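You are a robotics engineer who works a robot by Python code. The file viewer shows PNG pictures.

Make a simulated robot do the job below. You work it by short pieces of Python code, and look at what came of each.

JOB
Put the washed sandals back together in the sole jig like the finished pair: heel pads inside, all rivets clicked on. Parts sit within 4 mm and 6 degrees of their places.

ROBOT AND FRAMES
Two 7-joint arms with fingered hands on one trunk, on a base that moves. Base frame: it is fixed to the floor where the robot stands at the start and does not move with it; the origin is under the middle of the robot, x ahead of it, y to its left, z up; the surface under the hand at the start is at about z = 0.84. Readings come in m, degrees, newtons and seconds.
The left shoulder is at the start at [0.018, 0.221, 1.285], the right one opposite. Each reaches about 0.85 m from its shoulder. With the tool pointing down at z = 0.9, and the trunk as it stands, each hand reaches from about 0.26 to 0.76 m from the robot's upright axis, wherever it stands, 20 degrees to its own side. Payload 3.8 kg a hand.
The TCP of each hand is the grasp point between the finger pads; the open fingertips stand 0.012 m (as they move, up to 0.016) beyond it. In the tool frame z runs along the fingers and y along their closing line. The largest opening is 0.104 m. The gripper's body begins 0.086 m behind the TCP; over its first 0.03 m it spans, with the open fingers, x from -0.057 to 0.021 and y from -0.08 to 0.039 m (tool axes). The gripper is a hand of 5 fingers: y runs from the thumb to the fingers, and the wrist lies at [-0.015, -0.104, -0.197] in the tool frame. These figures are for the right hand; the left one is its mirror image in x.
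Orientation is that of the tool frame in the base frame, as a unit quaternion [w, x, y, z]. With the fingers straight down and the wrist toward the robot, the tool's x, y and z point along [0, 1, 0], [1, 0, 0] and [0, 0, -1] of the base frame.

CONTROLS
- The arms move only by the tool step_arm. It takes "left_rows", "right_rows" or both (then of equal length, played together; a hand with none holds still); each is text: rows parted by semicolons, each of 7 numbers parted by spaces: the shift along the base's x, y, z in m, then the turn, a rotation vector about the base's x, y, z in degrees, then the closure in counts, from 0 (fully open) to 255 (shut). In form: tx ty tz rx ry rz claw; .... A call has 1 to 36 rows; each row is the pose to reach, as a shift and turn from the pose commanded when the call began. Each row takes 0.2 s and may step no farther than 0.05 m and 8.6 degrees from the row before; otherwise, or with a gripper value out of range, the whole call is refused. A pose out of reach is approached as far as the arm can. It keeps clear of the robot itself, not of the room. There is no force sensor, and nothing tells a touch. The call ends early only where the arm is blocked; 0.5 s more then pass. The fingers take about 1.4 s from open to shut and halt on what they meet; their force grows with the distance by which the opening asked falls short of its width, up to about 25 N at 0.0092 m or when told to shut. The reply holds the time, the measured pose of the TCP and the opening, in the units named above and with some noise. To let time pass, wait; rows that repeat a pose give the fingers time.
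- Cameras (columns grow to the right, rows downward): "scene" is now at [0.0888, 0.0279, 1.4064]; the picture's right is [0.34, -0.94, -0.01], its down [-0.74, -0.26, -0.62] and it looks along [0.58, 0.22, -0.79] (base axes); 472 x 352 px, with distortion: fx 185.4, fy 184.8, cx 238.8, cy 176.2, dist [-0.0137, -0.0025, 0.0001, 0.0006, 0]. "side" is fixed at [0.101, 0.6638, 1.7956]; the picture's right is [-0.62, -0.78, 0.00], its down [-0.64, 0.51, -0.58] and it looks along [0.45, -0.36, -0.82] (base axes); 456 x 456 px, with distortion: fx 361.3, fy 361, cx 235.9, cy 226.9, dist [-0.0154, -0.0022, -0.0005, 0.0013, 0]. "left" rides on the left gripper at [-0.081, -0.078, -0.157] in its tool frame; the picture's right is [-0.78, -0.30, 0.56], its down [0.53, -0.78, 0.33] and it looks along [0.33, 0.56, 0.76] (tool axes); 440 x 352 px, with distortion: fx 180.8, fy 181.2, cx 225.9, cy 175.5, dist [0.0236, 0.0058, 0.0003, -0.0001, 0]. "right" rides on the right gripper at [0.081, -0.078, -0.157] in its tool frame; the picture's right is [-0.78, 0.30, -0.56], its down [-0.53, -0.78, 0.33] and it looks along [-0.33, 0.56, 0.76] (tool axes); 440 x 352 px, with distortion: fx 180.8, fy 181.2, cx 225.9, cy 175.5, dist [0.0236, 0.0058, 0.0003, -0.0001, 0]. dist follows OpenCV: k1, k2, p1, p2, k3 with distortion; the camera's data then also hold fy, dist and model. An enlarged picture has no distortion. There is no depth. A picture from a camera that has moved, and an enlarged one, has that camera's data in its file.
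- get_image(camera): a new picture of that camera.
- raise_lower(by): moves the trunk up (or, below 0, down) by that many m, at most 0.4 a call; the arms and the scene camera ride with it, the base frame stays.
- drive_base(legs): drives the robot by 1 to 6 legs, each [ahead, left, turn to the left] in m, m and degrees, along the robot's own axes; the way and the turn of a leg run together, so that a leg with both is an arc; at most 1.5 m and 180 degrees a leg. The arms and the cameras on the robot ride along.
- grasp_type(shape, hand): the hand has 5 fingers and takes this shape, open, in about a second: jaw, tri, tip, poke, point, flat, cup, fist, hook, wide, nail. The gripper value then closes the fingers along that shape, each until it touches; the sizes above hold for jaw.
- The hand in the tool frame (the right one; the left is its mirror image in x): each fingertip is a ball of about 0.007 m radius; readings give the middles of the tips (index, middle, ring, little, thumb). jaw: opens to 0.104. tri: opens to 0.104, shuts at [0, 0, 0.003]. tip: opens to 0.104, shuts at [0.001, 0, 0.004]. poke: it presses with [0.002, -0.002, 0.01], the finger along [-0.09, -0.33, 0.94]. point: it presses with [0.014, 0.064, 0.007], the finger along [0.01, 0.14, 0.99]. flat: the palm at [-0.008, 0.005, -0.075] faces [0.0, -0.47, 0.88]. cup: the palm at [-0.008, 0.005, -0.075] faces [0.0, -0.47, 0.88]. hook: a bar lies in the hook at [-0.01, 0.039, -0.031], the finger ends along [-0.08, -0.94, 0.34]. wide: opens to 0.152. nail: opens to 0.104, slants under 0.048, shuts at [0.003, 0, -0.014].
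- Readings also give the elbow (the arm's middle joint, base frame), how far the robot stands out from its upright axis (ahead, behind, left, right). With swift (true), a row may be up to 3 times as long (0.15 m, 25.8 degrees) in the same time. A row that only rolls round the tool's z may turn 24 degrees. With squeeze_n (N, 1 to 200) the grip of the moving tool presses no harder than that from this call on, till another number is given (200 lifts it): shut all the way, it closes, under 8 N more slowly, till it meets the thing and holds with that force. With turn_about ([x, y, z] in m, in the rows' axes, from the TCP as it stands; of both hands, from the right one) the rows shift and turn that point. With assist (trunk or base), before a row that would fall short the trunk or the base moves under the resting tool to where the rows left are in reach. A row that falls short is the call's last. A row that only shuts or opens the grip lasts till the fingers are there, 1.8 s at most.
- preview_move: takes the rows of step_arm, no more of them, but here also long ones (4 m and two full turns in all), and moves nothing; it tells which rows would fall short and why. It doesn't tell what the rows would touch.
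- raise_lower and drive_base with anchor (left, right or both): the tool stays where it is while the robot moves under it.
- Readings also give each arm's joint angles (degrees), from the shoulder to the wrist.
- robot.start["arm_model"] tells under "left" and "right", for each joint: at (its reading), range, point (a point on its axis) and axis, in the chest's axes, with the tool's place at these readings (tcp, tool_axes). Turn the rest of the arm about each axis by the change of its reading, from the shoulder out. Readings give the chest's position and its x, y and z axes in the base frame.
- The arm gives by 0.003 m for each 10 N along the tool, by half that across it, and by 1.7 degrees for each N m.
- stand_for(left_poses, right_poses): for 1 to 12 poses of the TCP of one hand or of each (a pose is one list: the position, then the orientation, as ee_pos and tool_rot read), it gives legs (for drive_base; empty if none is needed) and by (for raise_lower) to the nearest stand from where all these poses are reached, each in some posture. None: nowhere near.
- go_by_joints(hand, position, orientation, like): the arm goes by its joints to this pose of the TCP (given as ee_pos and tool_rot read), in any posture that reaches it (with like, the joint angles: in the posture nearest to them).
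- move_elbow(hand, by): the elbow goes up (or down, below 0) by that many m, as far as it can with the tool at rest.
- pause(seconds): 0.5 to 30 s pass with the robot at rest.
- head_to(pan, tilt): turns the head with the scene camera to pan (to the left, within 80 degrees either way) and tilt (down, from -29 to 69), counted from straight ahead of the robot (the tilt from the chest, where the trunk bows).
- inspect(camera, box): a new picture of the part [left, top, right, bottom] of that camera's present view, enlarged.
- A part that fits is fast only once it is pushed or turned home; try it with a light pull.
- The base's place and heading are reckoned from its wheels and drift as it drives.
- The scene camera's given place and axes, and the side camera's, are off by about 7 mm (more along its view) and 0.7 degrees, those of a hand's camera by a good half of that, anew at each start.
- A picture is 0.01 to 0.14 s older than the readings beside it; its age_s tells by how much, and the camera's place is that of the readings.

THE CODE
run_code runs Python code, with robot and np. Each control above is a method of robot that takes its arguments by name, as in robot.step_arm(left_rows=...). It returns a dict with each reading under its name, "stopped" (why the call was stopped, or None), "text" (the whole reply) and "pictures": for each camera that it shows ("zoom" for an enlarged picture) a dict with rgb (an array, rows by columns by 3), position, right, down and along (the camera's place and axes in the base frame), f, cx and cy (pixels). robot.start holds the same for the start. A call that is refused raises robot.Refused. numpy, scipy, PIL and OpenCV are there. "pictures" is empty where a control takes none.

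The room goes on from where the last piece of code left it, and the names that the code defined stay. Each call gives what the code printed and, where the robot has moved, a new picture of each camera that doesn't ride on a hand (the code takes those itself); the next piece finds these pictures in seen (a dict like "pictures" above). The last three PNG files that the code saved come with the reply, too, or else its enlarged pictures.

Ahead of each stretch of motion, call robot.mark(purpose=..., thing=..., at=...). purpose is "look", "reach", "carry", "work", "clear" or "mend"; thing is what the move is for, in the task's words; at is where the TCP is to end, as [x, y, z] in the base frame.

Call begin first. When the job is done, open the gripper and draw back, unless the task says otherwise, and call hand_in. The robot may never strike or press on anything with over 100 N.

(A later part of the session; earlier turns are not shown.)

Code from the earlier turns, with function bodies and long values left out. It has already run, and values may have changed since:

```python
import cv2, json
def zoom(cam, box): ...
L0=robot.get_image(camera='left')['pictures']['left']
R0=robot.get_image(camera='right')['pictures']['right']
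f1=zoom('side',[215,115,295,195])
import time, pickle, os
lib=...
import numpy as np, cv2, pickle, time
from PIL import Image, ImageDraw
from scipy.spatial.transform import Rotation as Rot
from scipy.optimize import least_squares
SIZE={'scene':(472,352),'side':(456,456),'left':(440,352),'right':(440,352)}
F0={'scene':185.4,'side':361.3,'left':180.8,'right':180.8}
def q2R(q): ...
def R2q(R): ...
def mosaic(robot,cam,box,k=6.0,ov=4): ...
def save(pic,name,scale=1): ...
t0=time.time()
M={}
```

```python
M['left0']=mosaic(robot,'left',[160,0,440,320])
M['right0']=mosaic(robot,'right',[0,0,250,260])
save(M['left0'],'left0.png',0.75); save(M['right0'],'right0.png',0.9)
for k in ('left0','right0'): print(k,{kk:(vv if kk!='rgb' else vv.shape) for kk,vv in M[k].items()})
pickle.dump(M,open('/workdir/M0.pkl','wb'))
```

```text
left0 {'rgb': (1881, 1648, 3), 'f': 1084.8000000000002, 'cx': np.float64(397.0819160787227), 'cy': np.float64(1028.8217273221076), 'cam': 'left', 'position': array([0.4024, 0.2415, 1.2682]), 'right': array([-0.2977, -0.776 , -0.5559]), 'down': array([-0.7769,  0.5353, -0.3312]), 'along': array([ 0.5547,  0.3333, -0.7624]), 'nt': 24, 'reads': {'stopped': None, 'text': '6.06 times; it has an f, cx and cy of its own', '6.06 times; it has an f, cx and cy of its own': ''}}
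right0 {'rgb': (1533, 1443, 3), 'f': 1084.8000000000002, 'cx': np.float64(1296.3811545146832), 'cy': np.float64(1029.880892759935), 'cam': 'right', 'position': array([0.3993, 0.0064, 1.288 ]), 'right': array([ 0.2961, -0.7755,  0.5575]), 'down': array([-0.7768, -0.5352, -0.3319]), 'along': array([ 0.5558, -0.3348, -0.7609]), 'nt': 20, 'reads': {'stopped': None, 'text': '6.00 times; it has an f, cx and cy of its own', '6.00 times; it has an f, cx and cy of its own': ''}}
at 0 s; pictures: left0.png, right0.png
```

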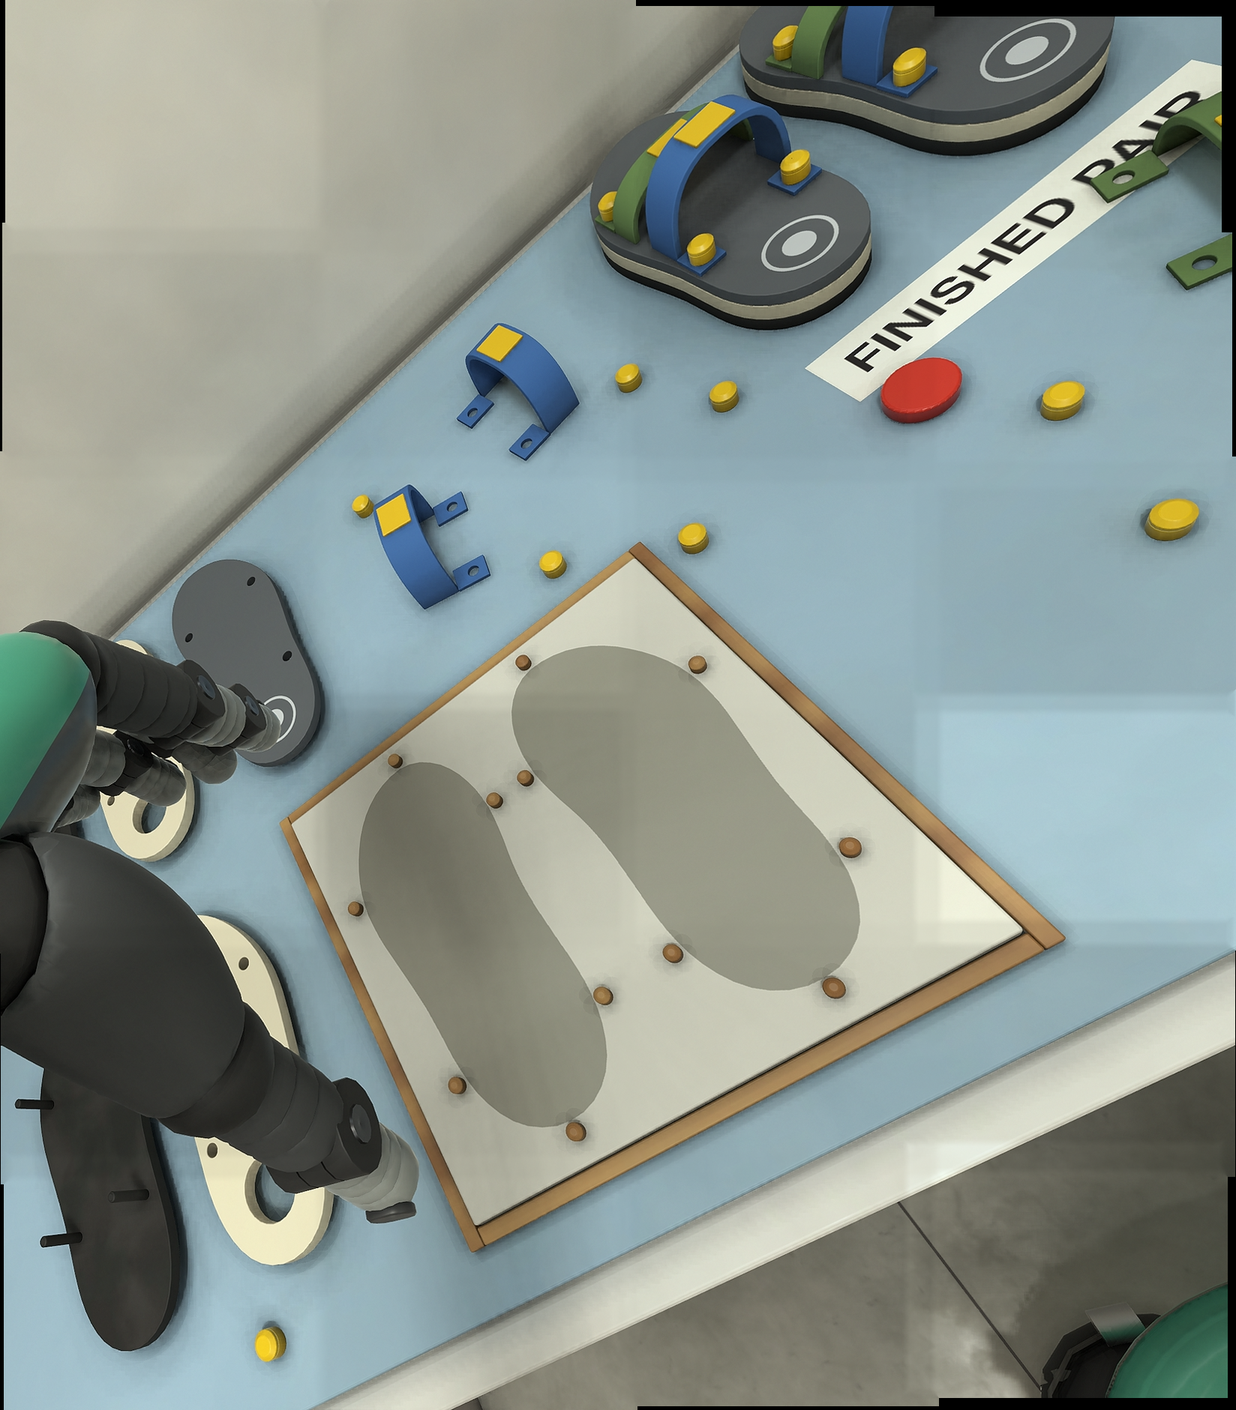

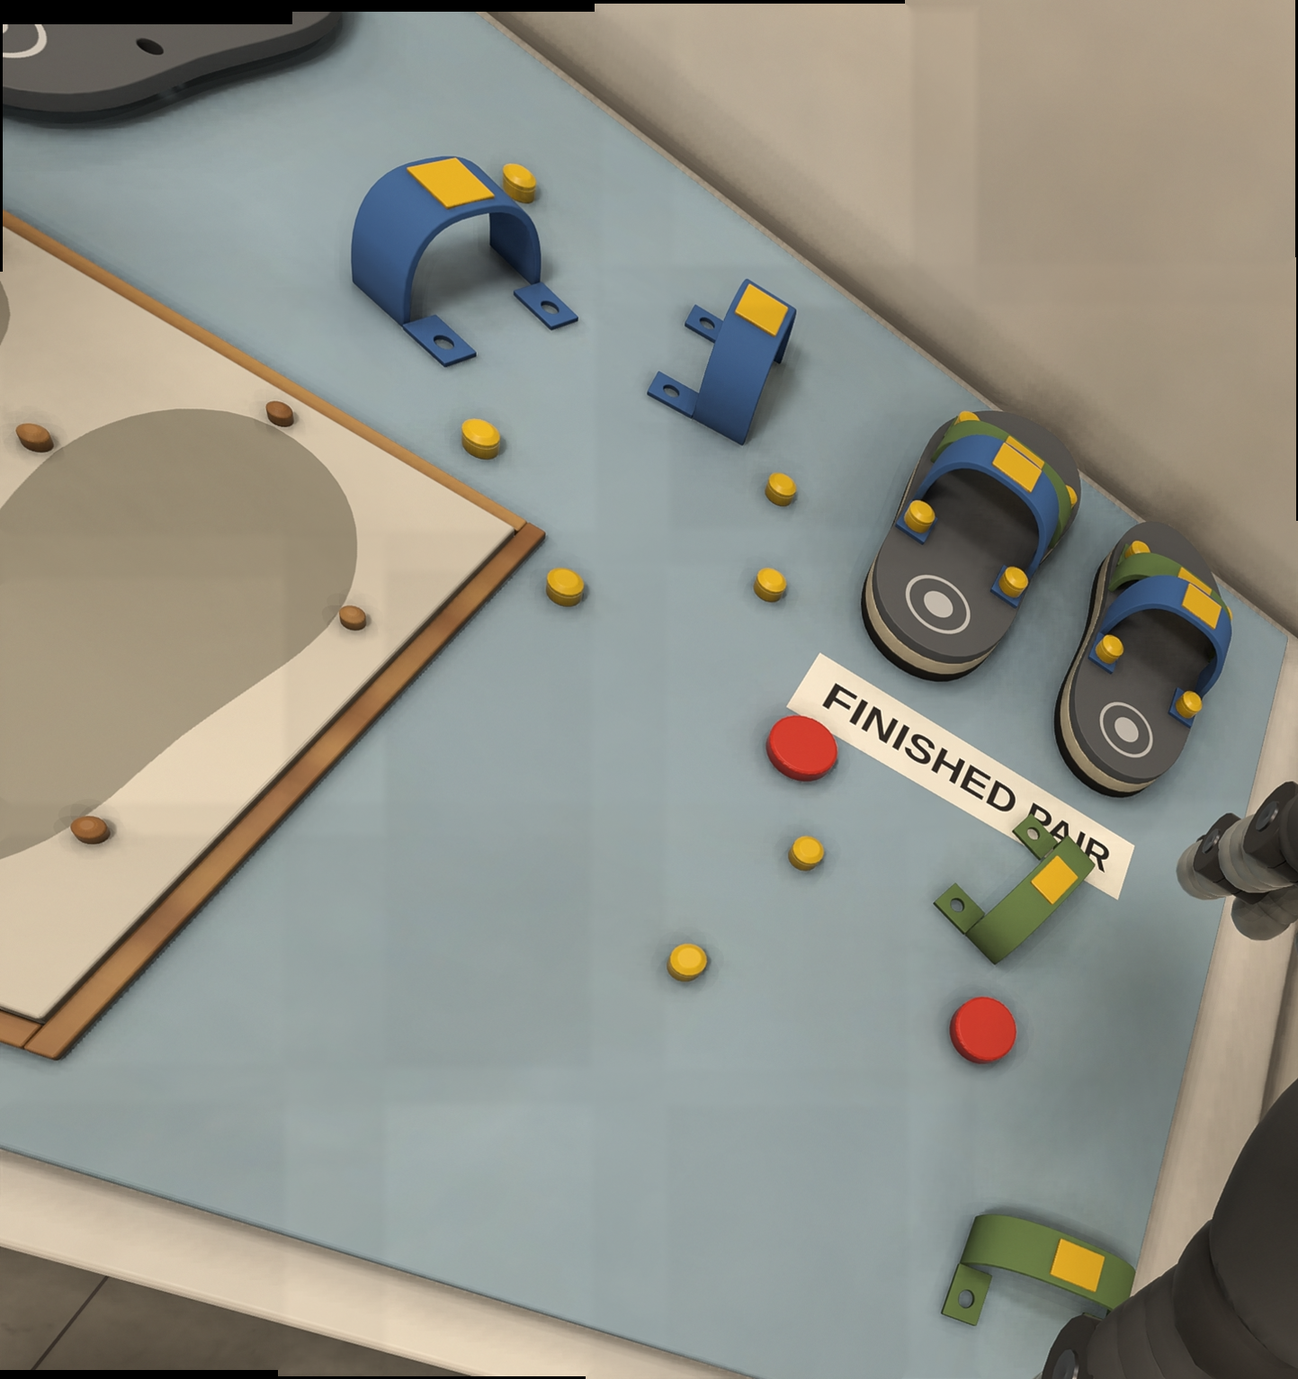

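```python
obs={}
obs['scene0']=dict(logoA=(216,188),logoB=(603,248),logoF1=(1117,305),logoF2=(1291,331),
 iAfl=(260,107),iAfr=(325,117),iAbl=(211,159),iAbr=(271,168),iBfl=(616,158),iBfr=(689,168),iBbl=(586,216),iBbr=(654,226),
 mAfl=(492,137),mAfr=(563,147),mAbl=(454,192),mAbr=(519,202),mBfl=(343,328),mBfr=(425,342),mBbl=(289,408),mBbr=(365,422),
 jFL=(543,308),jFR=(873,363),jNL=(394,556),jNR=(786,635),lFL=(1052,369),lFR=(1336,414),lNR=(1338,452),
 b1p=(792,208),b1n=(801,292),b1f=(837,253),b2p=(949,190),b2n=(912,264),b2f=(912,221),g1p=(1280,439),g1n=(1212,486),g1f=(1247,427),
 g2p=(1417,680),g2l=(1334,729),g2r=(1461,756),f1p=(1138,193),f2p=(1315,217))
obs['side0']=dict(logoA=(327,1196),logoB=(943,766),logoF1=(1466,365),logoF2=(1607,267),
 iAfl=(137,1062),iAfr=(267,978),iAbl=(227,1181),iAbr=(344,1100),iBfl=(753,664),iBfr=(854,599),iBbl=(854,753),iBbr=(944,692),
 mAfl=(559,782),mAfr=(669,711),mAbl=(655,881),mAbr=(754,814),mBfl=(859,1129),mBfr=(973,1041),mBbl=(981,1249),mBbr=(1082,1166),
 jFL=(991,888),jNL=(1326,1225),lFL=(1480,472),lFR=(1703,311),lNR=(1751,342),
 b1p=(1106,537),b1n=(1178,615),b2p=(1199,382),b2n=(1215,491),b2f=(1138,445),g1p=(1746,371),g1n=(1729,454),g1f=(1677,381),
 g2p=(2058,466),g2l=(2043,554),g2r=(2113,494),f1p=(1391,244),f2p=(1538,150))
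o=dict(logoF1=(800,243),logoF2=(1028,50),iBfl=(189,637),iBfr=(251,581),iBbr=(287,656),mBfr=(243,963),mBbl=(212,1150),
 jFL=(291,822),jFR=(634,557),jNR=(1022,930),jNL=(478,1225),lFL=(806,368),lNL=(859,401),lFR=(1192,61),
 b1p=(393,514),b1n=(472,571),b1f=(451,508),b2p=(499,342),b2n=(526,443),b2f=(473,412),g1n=(1204,263),g1f=(1123,178),f1p=(705,124))
obs['left0']={k:((v[0]+.5)/.75-.5,(v[1]+.5)/.75-.5) for k,v in o.items()}
o=dict(logoF1=(938,604),logoF2=(1126,729),jFR=(514,530),jNR=(41,1017),lFL=(820,654),lNL=(787,705),lFR=(1134,846),lNR=(1118,898),
 b1p=(450,182),b1n=(444,343),b1f=(549,307),b2p=(762,309),b2n=(671,390),b2f=(707,323),g1p=(1054,879),g1n=(957,905),g1f=(1033,833),
 g2p=(1077,1265),g2l=(966,1298),f1p=(1017,466),f2p=(1202,606),iBbr=(150,46))
obs['right0']={k:((v[0]+.5)/.9-.5,(v[1]+.5)/.9-.5) for k,v in o.items()}
lib1=r'''
def nomR(p):
    R=np.stack([p['right'],p['down'],p['along']],1); u,s,vt=np.linalg.svd(R); return u@vt
def campose(p):
    return p.get('Rc',None) if 'Rc' in p else nomR(p), p['Cc'] if 'Cc' in p else np.array(p['position'])
def proj(p,X,RC=None):
    R,C=RC if RC is not None else campose(p)
    Y=(np.asarray(X,float)-C)@R
    return np.stack([p['f']*Y[...,0]/Y[...,2]+p['cx'],p['f']*Y[...,1]/Y[...,2]+p['cy']],-1)
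def ray(p,uv,RC=None):
    R,C=RC if RC is not None else campose(p)
    uv=np.asarray(uv,float)
    d=np.stack([(uv[...,0]-p['cx'])/p['f'],(uv[...,1]-p['cy'])/p['f'],np.ones(uv.shape[:-1])],-1)@R.T
    return C,d/np.linalg.norm(d,axis=-1,keepdims=True)
def onz(p,uv,z):
    C,d=ray(p,uv); return C+d*((z-C[2])/d[...,2])[...,None]
def tri(pairs):
    A=np.zeros((3,3));b=np.zeros(3)
    for p,uv in pairs:
        C,d=ray(p,uv); P=np.eye(3)-np.outer(d,d); A+=P; b+=P@C
    return np.linalg.solve(A,b)
def ortho(p,xr,yr,z,res=0.0005):
    """top view: up = +x, left = +y"""
    xs=np.arange(xr[1],xr[0],-res); ys=np.arange(yr[1],yr[0],-res)
    X=np.stack(list(np.meshgrid(xs,ys,indexing='ij'))+[np.full((len(xs),len(ys)),z)],-1)
    uv=proj(p,X).astype(np.float32)
    return cv2.remap(p['rgb'],uv[...,0],uv[...,1],cv2.INTER_CUBIC)
'''
open('/workdir/lib1.py','w').write(lib1); exec(lib1)
def ba0(obs,groups=()):
    cams=list(obs); names=sorted({n for c in cams for n in obs[c] if sum(n in obs[d] for d in cams)>=2})
    X0=np.array([tri([(M[c],obs[c][n]) for c in cams if n in obs[c]]) for n in names])
    def poses(x):
        return {c:(nomR(M[c])@Rot.from_rotvec(x[6*i:6*i+3]).as_matrix(), M[c]['position']+x[6*i+3:6*i+6]) for i,c in enumerate(cams)}
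    def res(x):
        P=poses(x); X=x[6*len(cams):].reshape(-1,3); r=[]
        for c in cams:
            idx=[i for i,n in enumerate(names) if n in obs[c]]
            r.append(((proj(M[c],X[idx],P[c])-np.array([obs[c][names[i]] for i in idx]))/0.6).ravel())
        for i,c in enumerate(cams):
            s=0.55 if M[c]['cam'] in('left','right') else 1
            r.append(x[6*i:6*i+3]/np.radians(0.45*s)); r.append(x[6*i+3:6*i+6]/(0.0045*s))
        for g in groups:
            z=np.array([X[names.index(n),2] for n in g]); r.append((z-z.mean())/0.0002)
        return np.concatenate(r)
    s=least_squares(res,np.r_[np.zeros(6*len(cams)),X0.ravel()],x_scale=0.001)
    X=s.x[6*len(cams):].reshape(-1,3); P=poses(s.x)
    for i,c in enumerate(cams):
        idx=[j for j,n in enumerate(names) if n in obs[c]]
        e=proj(M[c],X[idx],P[c])-np.array([obs[c][names[j]] for j in idx])
        print(c,np.degrees(s.x[6*i:6*i+3]).round(2),(s.x[6*i+3:6*i+6]*1000).round(1),'rms',np.sqrt((e**2).mean()).round(2),'max',names[idx[np.argmax(np.abs(e).max(1))]],np.abs(e).max().round(1))
    return P,dict(zip(names,X))
groups=[['jFL','jFR','jNL','jNR'],['lFL','lFR','lNL','lNR'],['logoA','logoB']+[a+b for a in('iA','iB') for b in('fl','fr','bl','br')],[a+b for a in('mA','mB') for b in('fl','fr','bl','br')],['logoF1','logoF2'],['b1p','b2p'],['g1p','g2p']]
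P,X=ba0(obs,groups)
for c in P: M[c]['Rc'],M[c]['Cc']=P[c]
np.set_printoptions(suppress=True,precision=4,linewidth=160)
for n,v in X.items(): print(n,v)
```

```text
scene0 [0.04 0.12 0.47] [1.9 1.5 6.5] rms 0.52 max jFR 2.0
side0 [ 0.34 -0.08 -0.03] [2.5 0.4 1.3] rms 0.36 max g1n 1.0
left0 [ 0.24 -0.25 -0.2 ] [-3.5 -0.6  1.6] rms 0.48 max jFR 1.3
right0 [ 0.23 -0.17  0.25] [ 2.2 -0.  -3.9] rms 0.45 max jFR 1.4
b1f [0.8208 0.2493 0.8486]
b1n [0.7617 0.2596 0.8501]
b1p [0.7952 0.2793 0.9007]
b2f [0.8812 0.2015 0.8503]
b2n [0.8238 0.1874 0.8506]
b2p [0.8591 0.1692 0.9005]
f1p [0.8579 0.0276 0.9271]
f2p [ 0.8682 -0.0973  0.927 ]
g1f [ 0.7203 -0.0862  0.8509]
g1n [ 0.6563 -0.0688  0.8505]
g1p [ 0.6817 -0.1008  0.8807]
g2l [ 0.4889 -0.1544  0.8511]
g2p [ 0.5153 -0.1863  0.8806]
g2r [ 0.4937 -0.2213  0.8516]
iAbl [0.7523 0.8068 0.8657]
iAbr [0.7576 0.7475 0.8657]
iAfl [0.8384 0.8169 0.8657]
iAfr [0.8437 0.75   0.8657]
iBbl [0.7812 0.4544 0.8657]
iBbr [0.7862 0.3955 0.8657]
iBfl [0.8666 0.4663 0.8656]
iBfr [0.872  0.3997 0.8656]
jFL [0.6732 0.4411 0.8552]
jFR [0.6943 0.1821 0.8551]
jNL [0.4229 0.4198 0.8549]
jNR [0.4454 0.1616 0.8552]
lFL [0.7399 0.0546 0.8481]
lFR [ 0.7567 -0.1445  0.848 ]
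lNL [0.7016 0.0517 0.8481]
lNR [ 0.7182 -0.148   0.8481]
logoA [0.7164 0.7737 0.8657]
logoB [0.7451 0.4221 0.8657]
logoF1 [0.7928 0.0215 0.875 ]
logoF2 [ 0.8031 -0.1023  0.8751]
mAbl [0.7739 0.5744 0.8677]
mAbr [0.7786 0.5151 0.8677]
mAfl [0.8594 0.5847 0.8677]
mAfr [0.8651 0.5175 0.8677]
mBbl [0.5065 0.5528 0.8678]
mBbr [0.5116 0.494  0.8678]
mBfl [0.5921 0.5649 0.8677]
mBfr [0.5979 0.4981 0.8678]
at 0 s; pictures: none, as the robot has not moved
```

```python
def grid(img,xr,yr,res,step=0.05):
    im=Image.fromarray(img); d=ImageDraw.Draw(im)
    for x in np.arange(np.ceil(xr[0]/step)*step,xr[1],step):
        v=(xr[1]-x)/res; d.line([0,v,8,v],fill=(255,0,0)); d.text((10,v-5),'%.2f'%x,fill=(255,0,0))
    for y in np.arange(np.ceil(yr[0]/step)*step,yr[1],step):
        u=(yr[1]-y)/res; d.line([u,0,u,8],fill=(255,0,0)); d.text((u-10,10),'%.2f'%y,fill=(255,0,0))
    return np.array(im)
xr=(0.36,0.98);yr=(-0.3,0.9);res=0.0006
save(grid(ortho(M['side0'],xr,yr,0.862,res),xr,yr,res),'a.png')
save(grid(ortho(M['scene0'],xr,yr,0.855,res),xr,yr,res),'b.png')
```

```text
at 0 s; pictures: a.png, b.png
```

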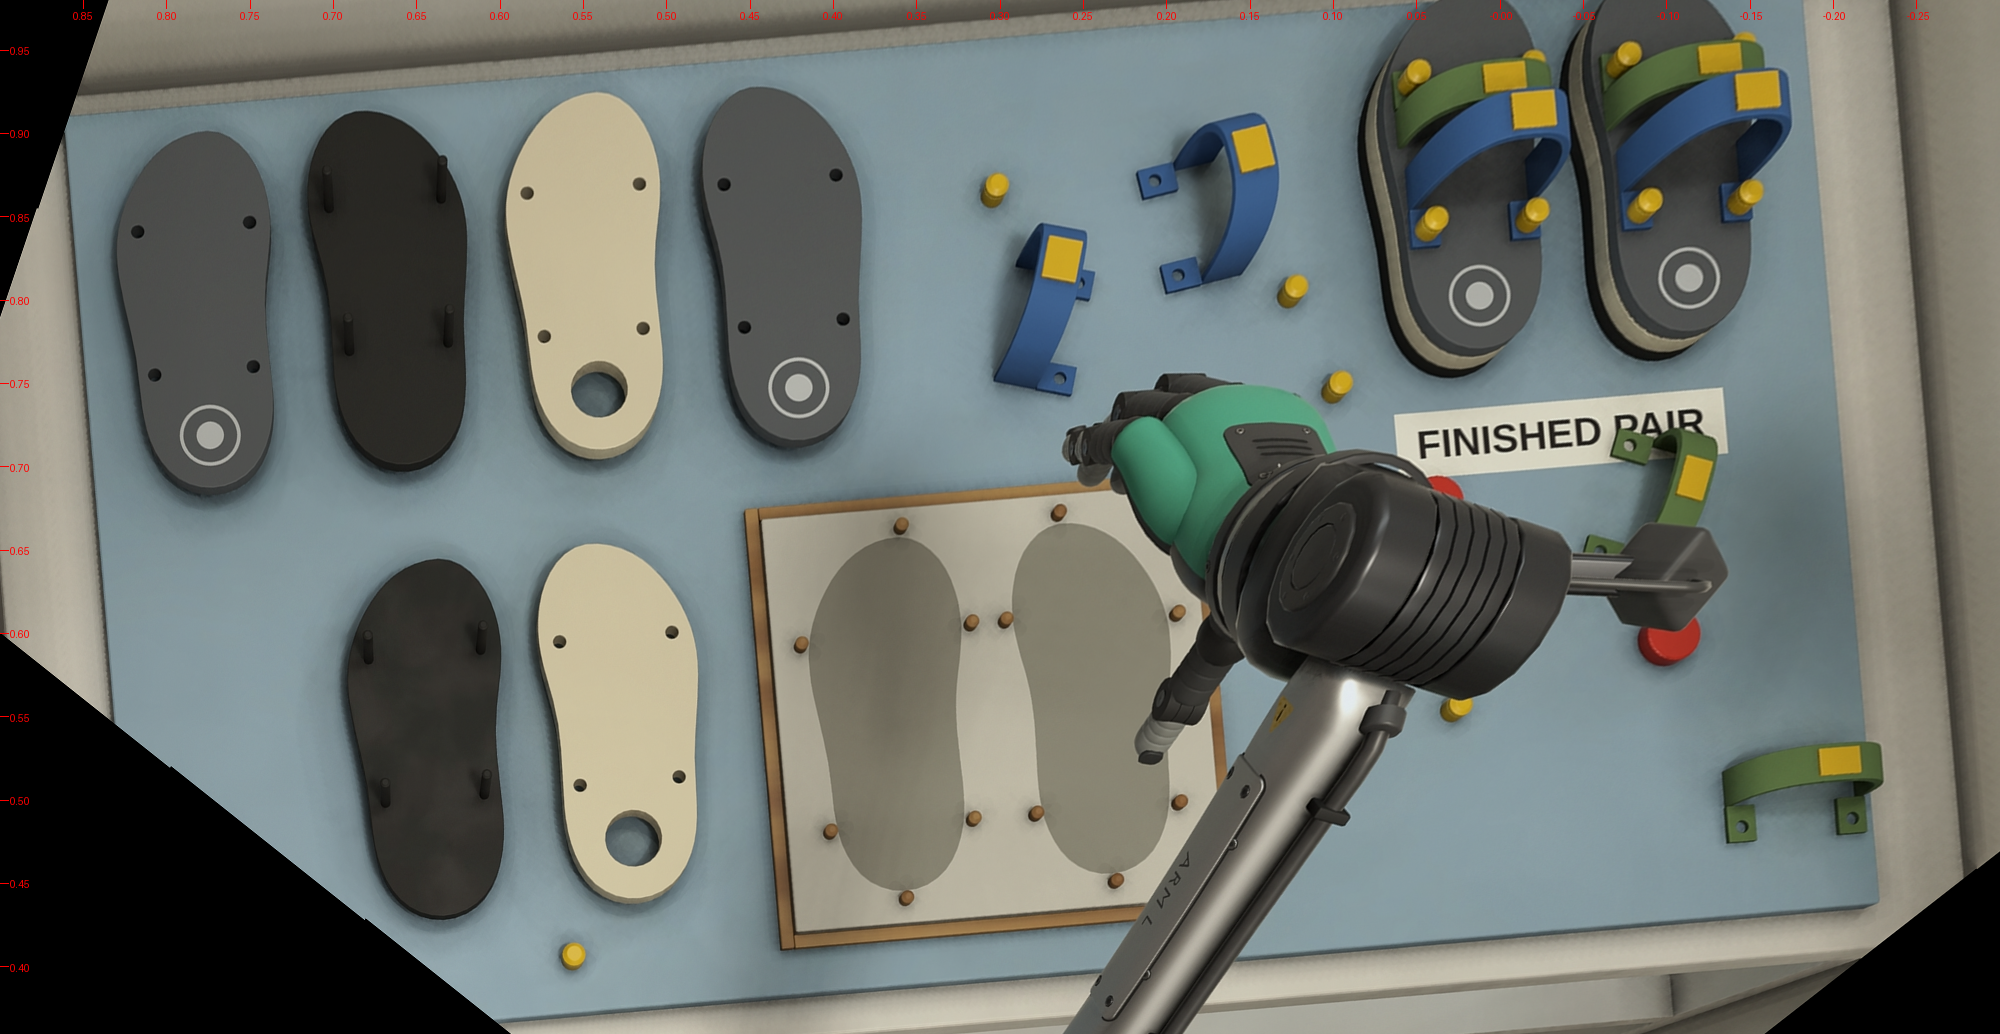

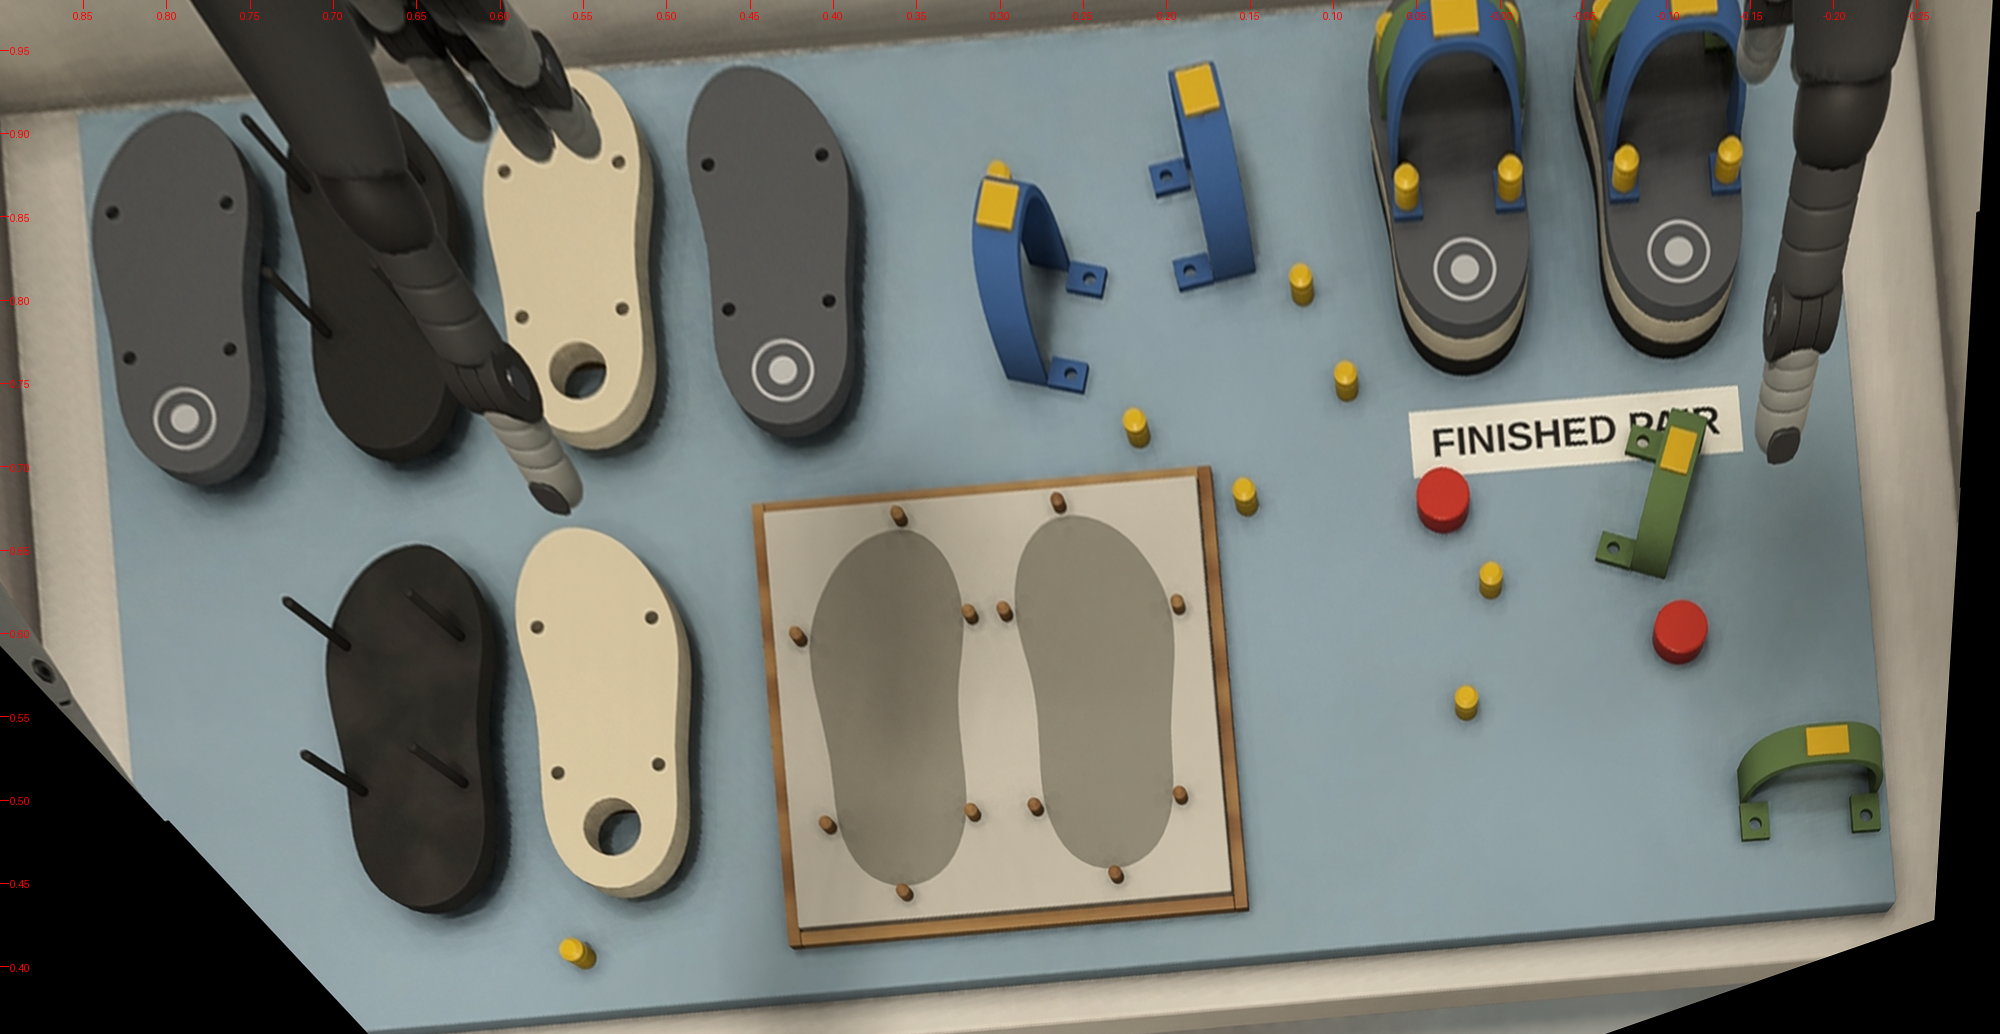

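```python
def crop(p,X,half=60,sc=5):
    u,v=proj(p,X); Mx=np.array([[sc,0,half*sc-sc*u],[0,sc,half*sc-sc*v]])
    return cv2.warpAffine(p['rgb'],Mx,(2*half*sc,2*half*sc),flags=cv2.INTER_CUBIC)
def gam(a,g=0.55): return (255*(a/255.)**g).astype(np.uint8)
a=np.hstack([gam(crop(M['left0'],[0.5,0.635,0.87],110,3)),gam(crop(M['scene0'],[0.5,0.635,0.87],110,3))])
b=np.hstack([gam(crop(M['right0'],[0.8,0.39,0.86],165,2)),gam(crop(M['scene0'],[0.75,0.42,0.86],110,3))])
save(np.vstack([a,b]),'a.png')
r=robot.get_image(camera='scene')['pictures']['scene']; save(r,'b.png',3)
r=robot.get_image(camera='side')['pictures']['side']; save(r,'c.png',2.5)
```

```text
at 0 s; pictures: a.png, b.png, c.png
```

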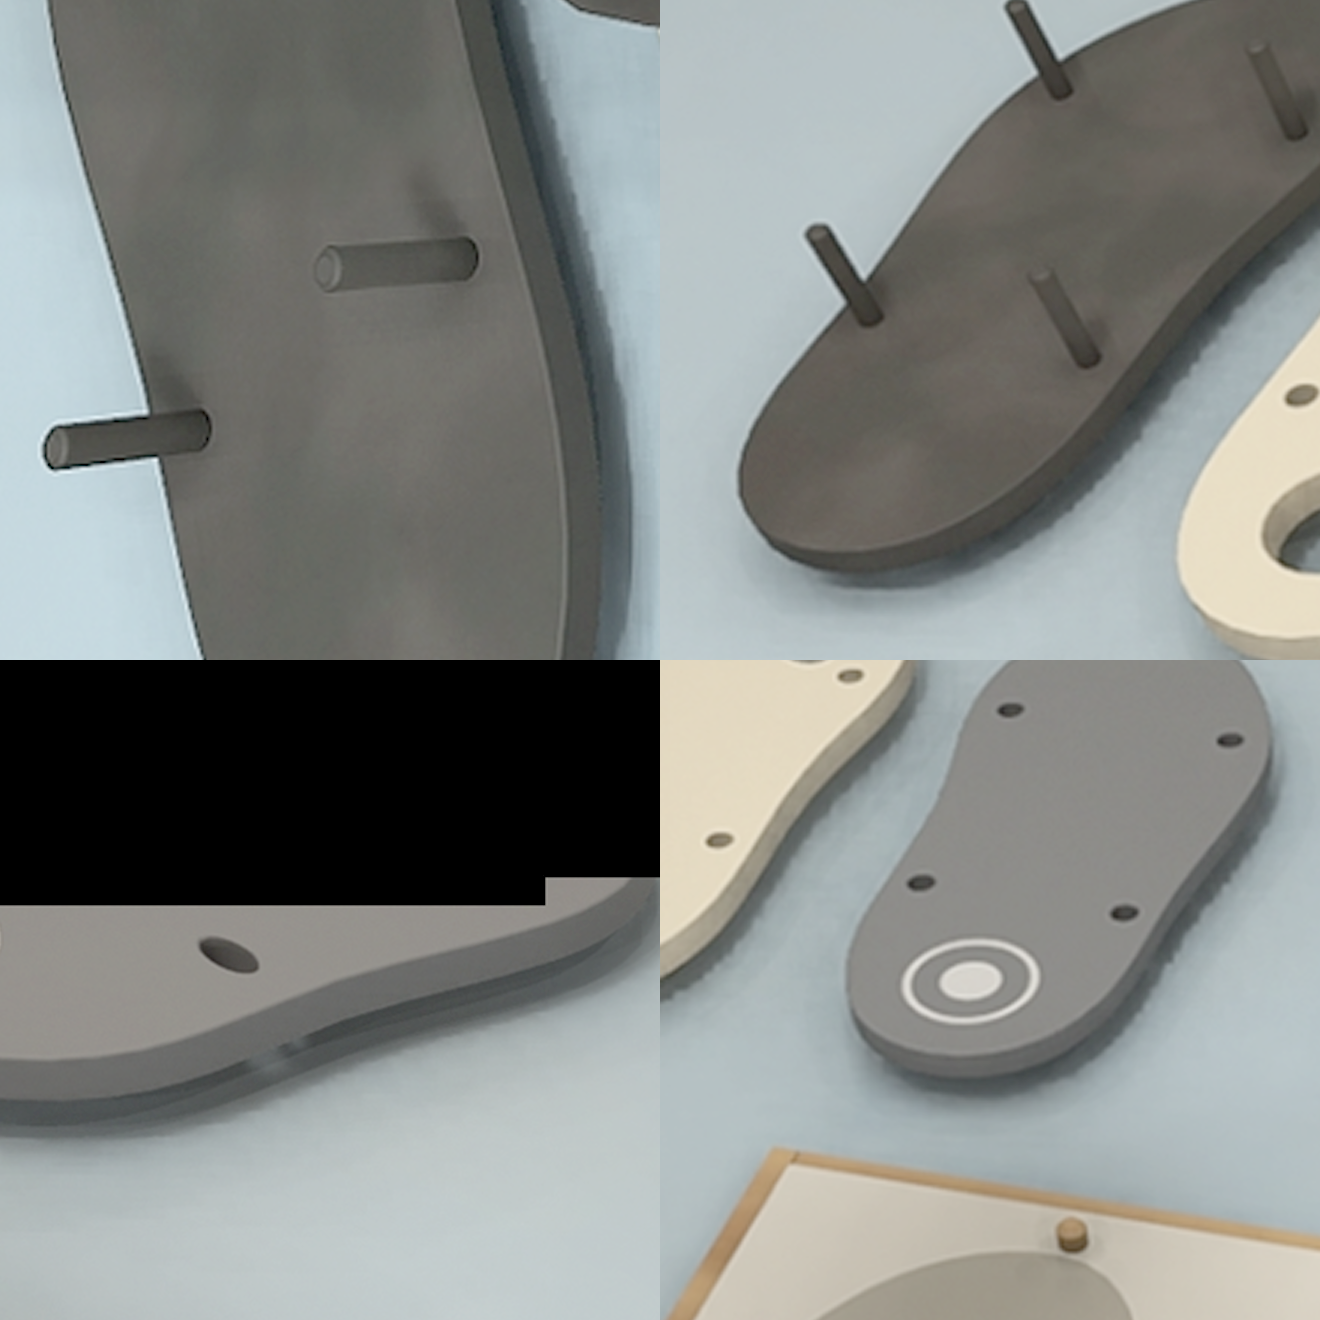

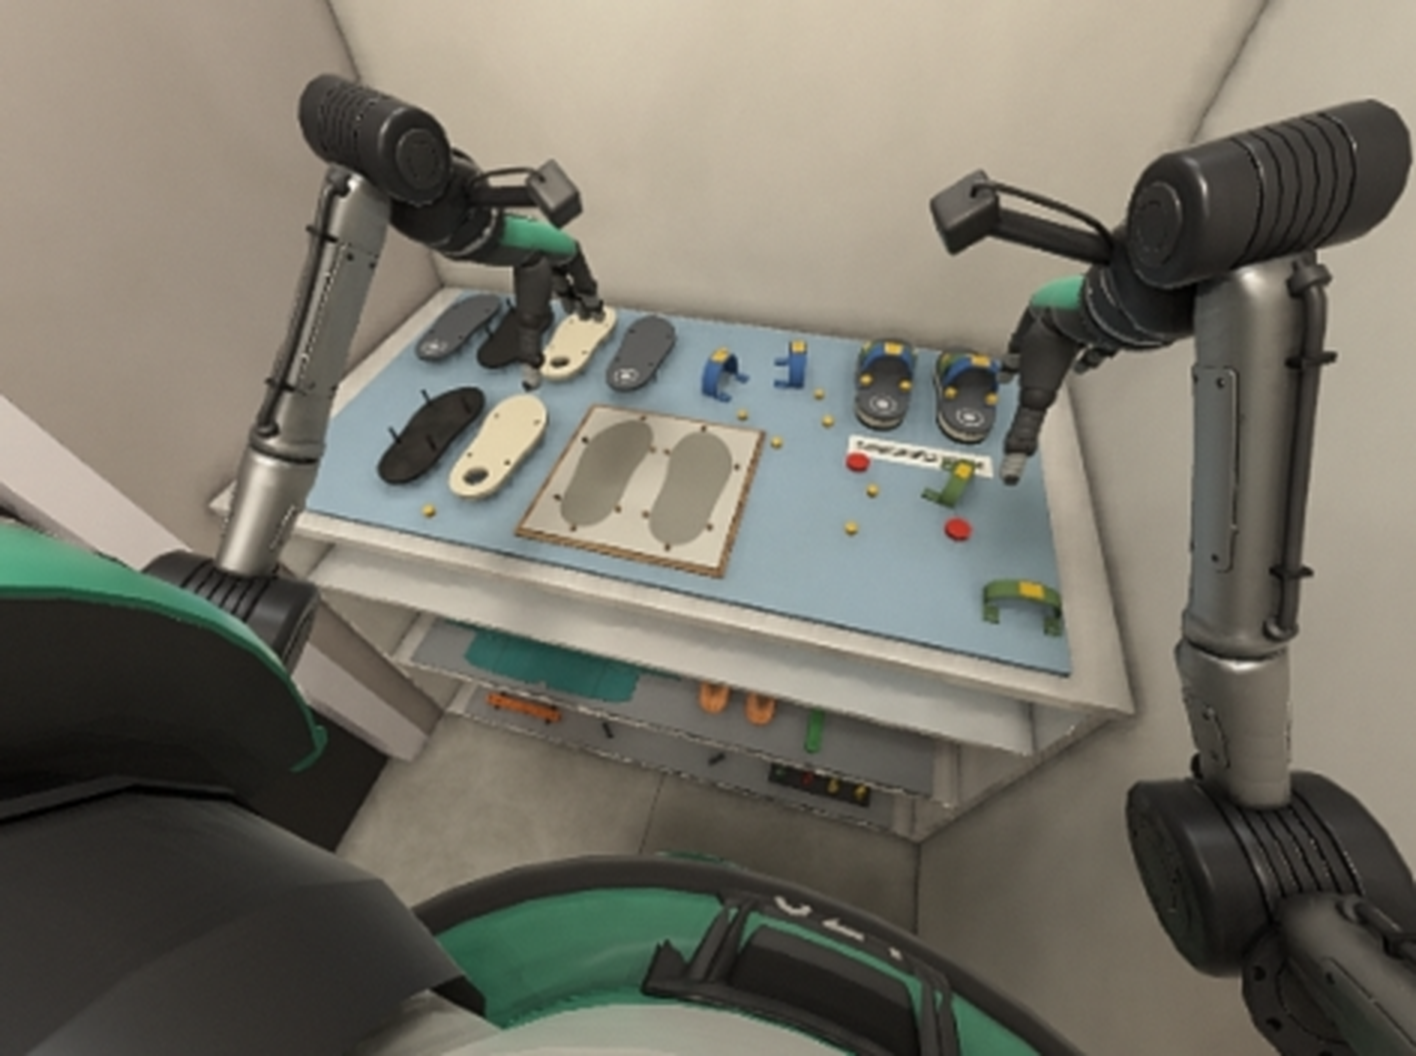

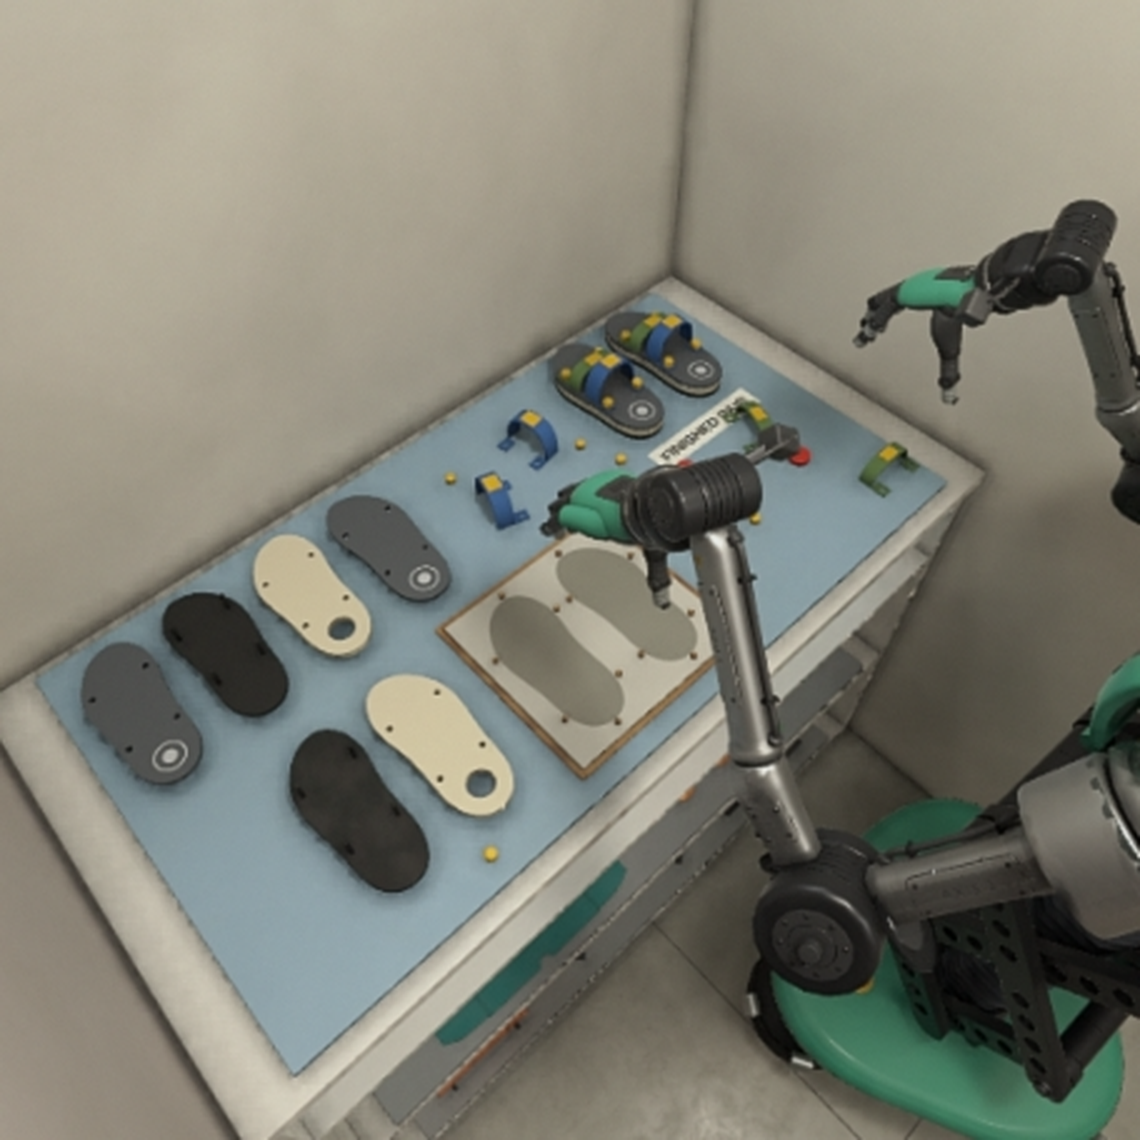

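```python
def undist(cam,uv):
    p=robot.start['pictures'][cam] if cam in robot.start['pictures'] else L0
    K=np.array([[p['f'],0,p['cx']],[0,p['fy'],p['cy']],[0,0,1]])
    return cv2.undistortPoints(np.array(uv,float).reshape(-1,1,2),K,np.array(p['dist'])).reshape(-1,2)
def raw2mos(cam,m,uv):
    n=undist(cam,uv); return n*m['f']+[m['cx'],m['cy']]
sc=lambda uv: raw2mos('scene',M['scene0'],(np.array(uv)+.5)/3-.5)[0]
sd=lambda uv: raw2mos('side',M['side0'],(np.array(uv)+.5)/2.5-.5)[0]
print('NR',tri([(M['scene0'],sc((1135,713))),(M['side0'],sd((987,473)))]))
for n,uv in dict(FL=(443,288),NL=(208,510),NR=(1135,713)).items(): print(n,onz(M['scene0'],sc(uv),0.84))
print('FR',onz(M['side0'],sd((673,276)),0.84), 'left edge',onz(M['side0'],sd((0,742)),0.84),onz(M['side0'],sd((243,1138)),0.84))
for uv in [(918,843),(918,900),(410,762),(388,760),(340,845),(447,712)]: print('floor',uv,onz(M['scene0'],sc(uv),0.0))
for uv in [(848,725),(945,800),(800,790),(745,1000),(800,1075),(900,800),(1120,1020)]: print('floor side',uv,onz(M['side0'],sd(uv),0.0),onz(M['side0'],sd(uv),0.15))
# posts of near outsole
def uncrop(p,X,half,sc_,uv):
    u,v=proj(p,X); return np.array([u+(uv[0]-half*sc_)/sc_, v+(uv[1]-half*sc_)/sc_])
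c0=[0.5,0.635,0.87]
for n,a,b in (('bl top',(57,447),(819-660,232)),('br top',(325,268),(1041-660,272)),('bl base',(199,429),(870-660,317)),('br base',(464,257),(1087-660,359))):
    print(n,tri([(M['left0'],uncrop(M['left0'],c0,110,3,a)),(M['scene0'],uncrop(M['scene0'],c0,110,3,b))]))
```

```text
NR [ 0.4229 -0.3029  0.8419]
FL [0.9285 0.9279 0.84  ]
NL [0.3181 0.8697 0.84  ]
NR [ 0.4247 -0.3046  0.84  ]
FR [ 1.0343 -0.2537  0.84  ] left edge [0.8734 0.9261 0.84  ] [0.3408 0.8788 0.84  ]
floor (918, 843) [ 0.4349 -0.3058  0.    ]
floor (918, 900) [ 0.3254 -0.3197  0.    ]
floor (410, 762) [0.2012 0.8907 0.    ]
floor (388, 760) [0.1865 0.9459 0.    ]
floor (340, 845) [-0.0049  0.9247  0.    ]
floor (447, 712) [0.3379 0.8805 0.    ]
floor side (848, 725) [ 0.4357 -0.3144  0.    ] [ 0.408  -0.2327  0.15  ]
floor side (945, 800) [ 0.1943 -0.3435  0.    ] [ 0.1867 -0.2594  0.15  ]
floor side (800, 790) [ 0.3971 -0.1245  0.    ] [ 0.3726 -0.0587  0.15  ]
floor side (745, 1000) [0.1775 0.2472 0.    ] [0.1713 0.282  0.15  ]
floor side (800, 1075) [0.0297 0.2568 0.    ] [0.0358 0.2909 0.15  ]
floor side (900, 800) [ 0.2526 -0.2706 -0.    ] [ 0.2402 -0.1926  0.15  ]
floor side (1120, 1020) [-0.2725 -0.2593  0.    ] [-0.2411 -0.1822  0.15  ]
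bl top [0.4964 0.6678 0.8945]
br top [0.5018 0.6098 0.8943]
bl base [0.4963 0.6679 0.8675]
br base [0.5015 0.6098 0.8667]
at 0 s; pictures: none, as the robot has not moved
```

```python
lib2=r'''
RD=np.array([[0,1,0],[1,0,0],[0,0,-1.]]).T
def Rz(a): return Rot.from_euler('z',a,degrees=True).as_matrix()
def toolR(yaw,tx=0,ty=0):
    """fingers down, turned by yaw; tx, ty: lean about the tool's own x and y"""
    return Rz(yaw)@RD@Rot.from_rotvec([tx,ty,0],degrees=True).as_matrix()
def pose7(p,R): return [float(v) for v in np.r_[p,R2q(R)]]
'''
open('/workdir/lib2.py','w').write(lib2); exec(lib2)
for name,hand,ps in [('insA -85','left',[pose7([0.79,0.78,0.87],toolR(-85))]),('insA +95','left',[pose7([0.79,0.78,0.87],toolR(95))]),('insA R+95','right',[pose7([0.79,0.78,0.87],toolR(95))]),
   ('insB -85','left',[pose7([0.82,0.43,0.87],toolR(-85))]),
   ('insB -85 + jig','left',[pose7([0.82,0.43,0.87],toolR(-85)),pose7([0.55,0.24,0.87],toolR(-85))]),
   ('jig','left',[pose7([0.55,0.36,0.87],toolR(-85))]),
   ('far','left',[pose7([0.85,0.22,0.87],toolR(0))]),
   ('far','left',[pose7([0.95,0.22,0.87],toolR(0))]),
   ]:
    try:
        r=robot.stand_for(**{hand+'_poses':ps}); print(name,r['text'])
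    except Exception as e: print(name,e)
def prev(hand,p,R,cur=None):
    s=cur or robot.start
    p0=np.array(s[hand+'_ee_pos']);R0_=q2R(s[hand+'_tool_rot'])
    rv=Rot.from_matrix(R@R0_.T).as_rotvec(degrees=True)
    return robot.preview_move(**{hand+'_rows':' '.join('%.4f'%v for v in np.r_[np.array(p)-p0,rv])+' 0'})['text']
for x in (0.7,0.75,0.8,0.85,0.9,0.95,1.0): print(x,prev('left',[x,0.22,0.87],toolR(0)))
```

```text
insA -85 legs: [[0.15, 0.45, 0.0]]
by: -0.3
insA +95 legs: [[0.15, 0.375, 0.0]]
by: -0.3
insA R+95 legs: [[0.075, 0.525, 0.0], [0.0, 0.0, 90.0]]
by: -0.2
insB -85 legs: [[0.15, 0.15, 0.0], [0.0, 0.0, -15.0]]
by: -0.3
insB -85 + jig legs: [[0.15, 0.15, 0.0], [0.0, 0.0, -15.0]]
by: -0.3
jig legs: [[0.075, 0.075, 0.0]]
by: -0.1
far legs: [[0.15, 0.0, 0.0]]
by: -0.3
far legs: [[0.15, 0.075, 0.0], [0.0, 0.0, -15.0]]
by: -0.3
0.7 every row is in reach
left fingertips at the last pose, as now bent (base frame): [[0.756, 0.215, 0.866], [0.757, 0.231, 0.865], [0.758, 0.249, 0.869], [0.755, 0.264, 0.888], [0.639, 0.221, 0.868]]
0.75 left hand would fall short: row 1 (row 1: the arm is stretched; short by 0.047 m and 0.0 degrees; the last pose is in reach with the trunk moved by -0.2 m; with assist the robot looks for a place from which the rows are in reach)
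left fingertips at the last pose, as now bent (base frame): [[0.806, 0.215, 0.866], [0.807, 0.231, 0.865], [0.808, 0.249, 0.869], [0.805, 0.264, 0.888], [0.689, 0.221, 0.868]]
0.8 left hand would fall short: row 1 (row 1: the arm is stretched; short by 0.098 m and 0.0 degrees; the last pose is in reach with the trunk moved by -0.2 m; with assist the robot looks for a place from which the rows are in reach)
left fingertips at the last pose, as now bent (base frame): [[0.856, 0.215, 0.866], [0.857, 0.231, 0.865], [0.858, 0.249, 0.869], [0.855, 0.264, 0.888], [0.739, 0.221, 0.868]]
0.85 left hand would fall short: row 1 (row 1: the arm is stretched; short by 0.149 m and 0.0 degrees; the last pose is in reach with the trunk moved by -0.35 m; with assist the robot looks for a place from which the rows are in reach)
left fingertips at the last pose, as now bent (base frame): [[0.906, 0.215, 0.866], [0.907, 0.231, 0.865], [0.908, 0.249, 0.869], [0.905, 0.264, 0.888], [0.789, 0.221, 0.868]]
0.9 left hand would fall short: row 1 (row 1: the arm is stretched; short by 0.199 m and 0.0 degrees; no clear posture reaches the last pose from here; it does with the base 0.2 m ahead and 0.0 to the left and the trunk moved by -0.15; with assist the robot looks for a place from which the rows are in reach)
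left fingertips at the last pose, as now bent (base frame): [[0.956, 0.215, 0.866], [0.957, 0.231, 0.865], [0.958, 0.249, 0.869], [0.955, 0.264, 0.888], [0.839, 0.221, 0.868]]
0.95 left hand would fall short: row 1 (row 1: the arm is stretched; short by 0.247 m and 0.0 degrees; no clear posture reaches the last pose from here; it does with the base 0.2 m ahead and 0.0 to the left and the trunk moved by -0.3; with assist the robot looks for a place from which the rows are in reach)
left fingertips at the last pose, as now bent (base frame): [[1.006, 0.215, 0.866], [1.007, 0.231, 0.865], [1.008, 0.249, 0.869], [1.005, 0.264, 0.888], [0.889, 0.221, 0.868]]
1.0 left hand would fall short: row 1 (row 1: the arm is stretched; short by 0.295 m and 0.0 degrees; no clear posture reaches the last pose from here; it does with the base 0.3 m ahead and 0.0 to the left and the trunk moved by -0.15; with assist the robot looks for a place from which the rows are in reach)
left fingertips at the last pose, as now bent (base frame): [[1.056, 0.215, 0.866], [1.057, 0.231, 0.865], [1.058, 0.249, 0.869], [1.055, 0.264, 0.888], [0.939, 0.221, 0.868]]
at 0 s; pictures: scene, side
```

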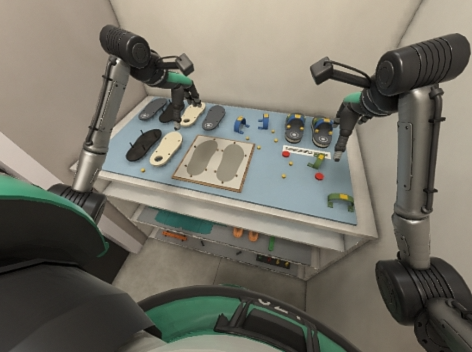

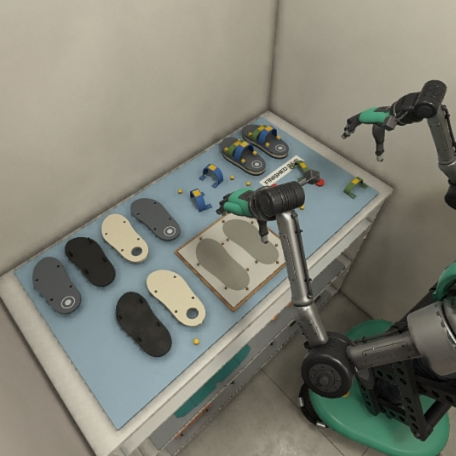

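```python
M['sideB']=mosaic(robot,'side',[240,230,456,456],k=3)
M['sideB']['Rc'],M['sideB']['Cc']=M['side0']['Rc'],M['side0']['Cc']
save(gam(M['sideB']['rgb'],0.75),'a.png',1.6)
xr=(-0.4,0.5);yr=(-0.4,0.5);res=0.001
save(grid(gam(ortho(M['sideB'],xr,yr,0.18,res),0.75),xr,yr,res),'b.png')
M['sceneB']=mosaic(robot,'scene',[0,100,472,352],k=3)
M['sceneB']['Rc'],M['sceneB']['Cc']=M['scene0']['Rc'],M['scene0']['Cc']
save(gam(M['sceneB']['rgb'],0.75),'c.png')
```

```text
at 0 s; pictures: a.png, b.png, c.png
```

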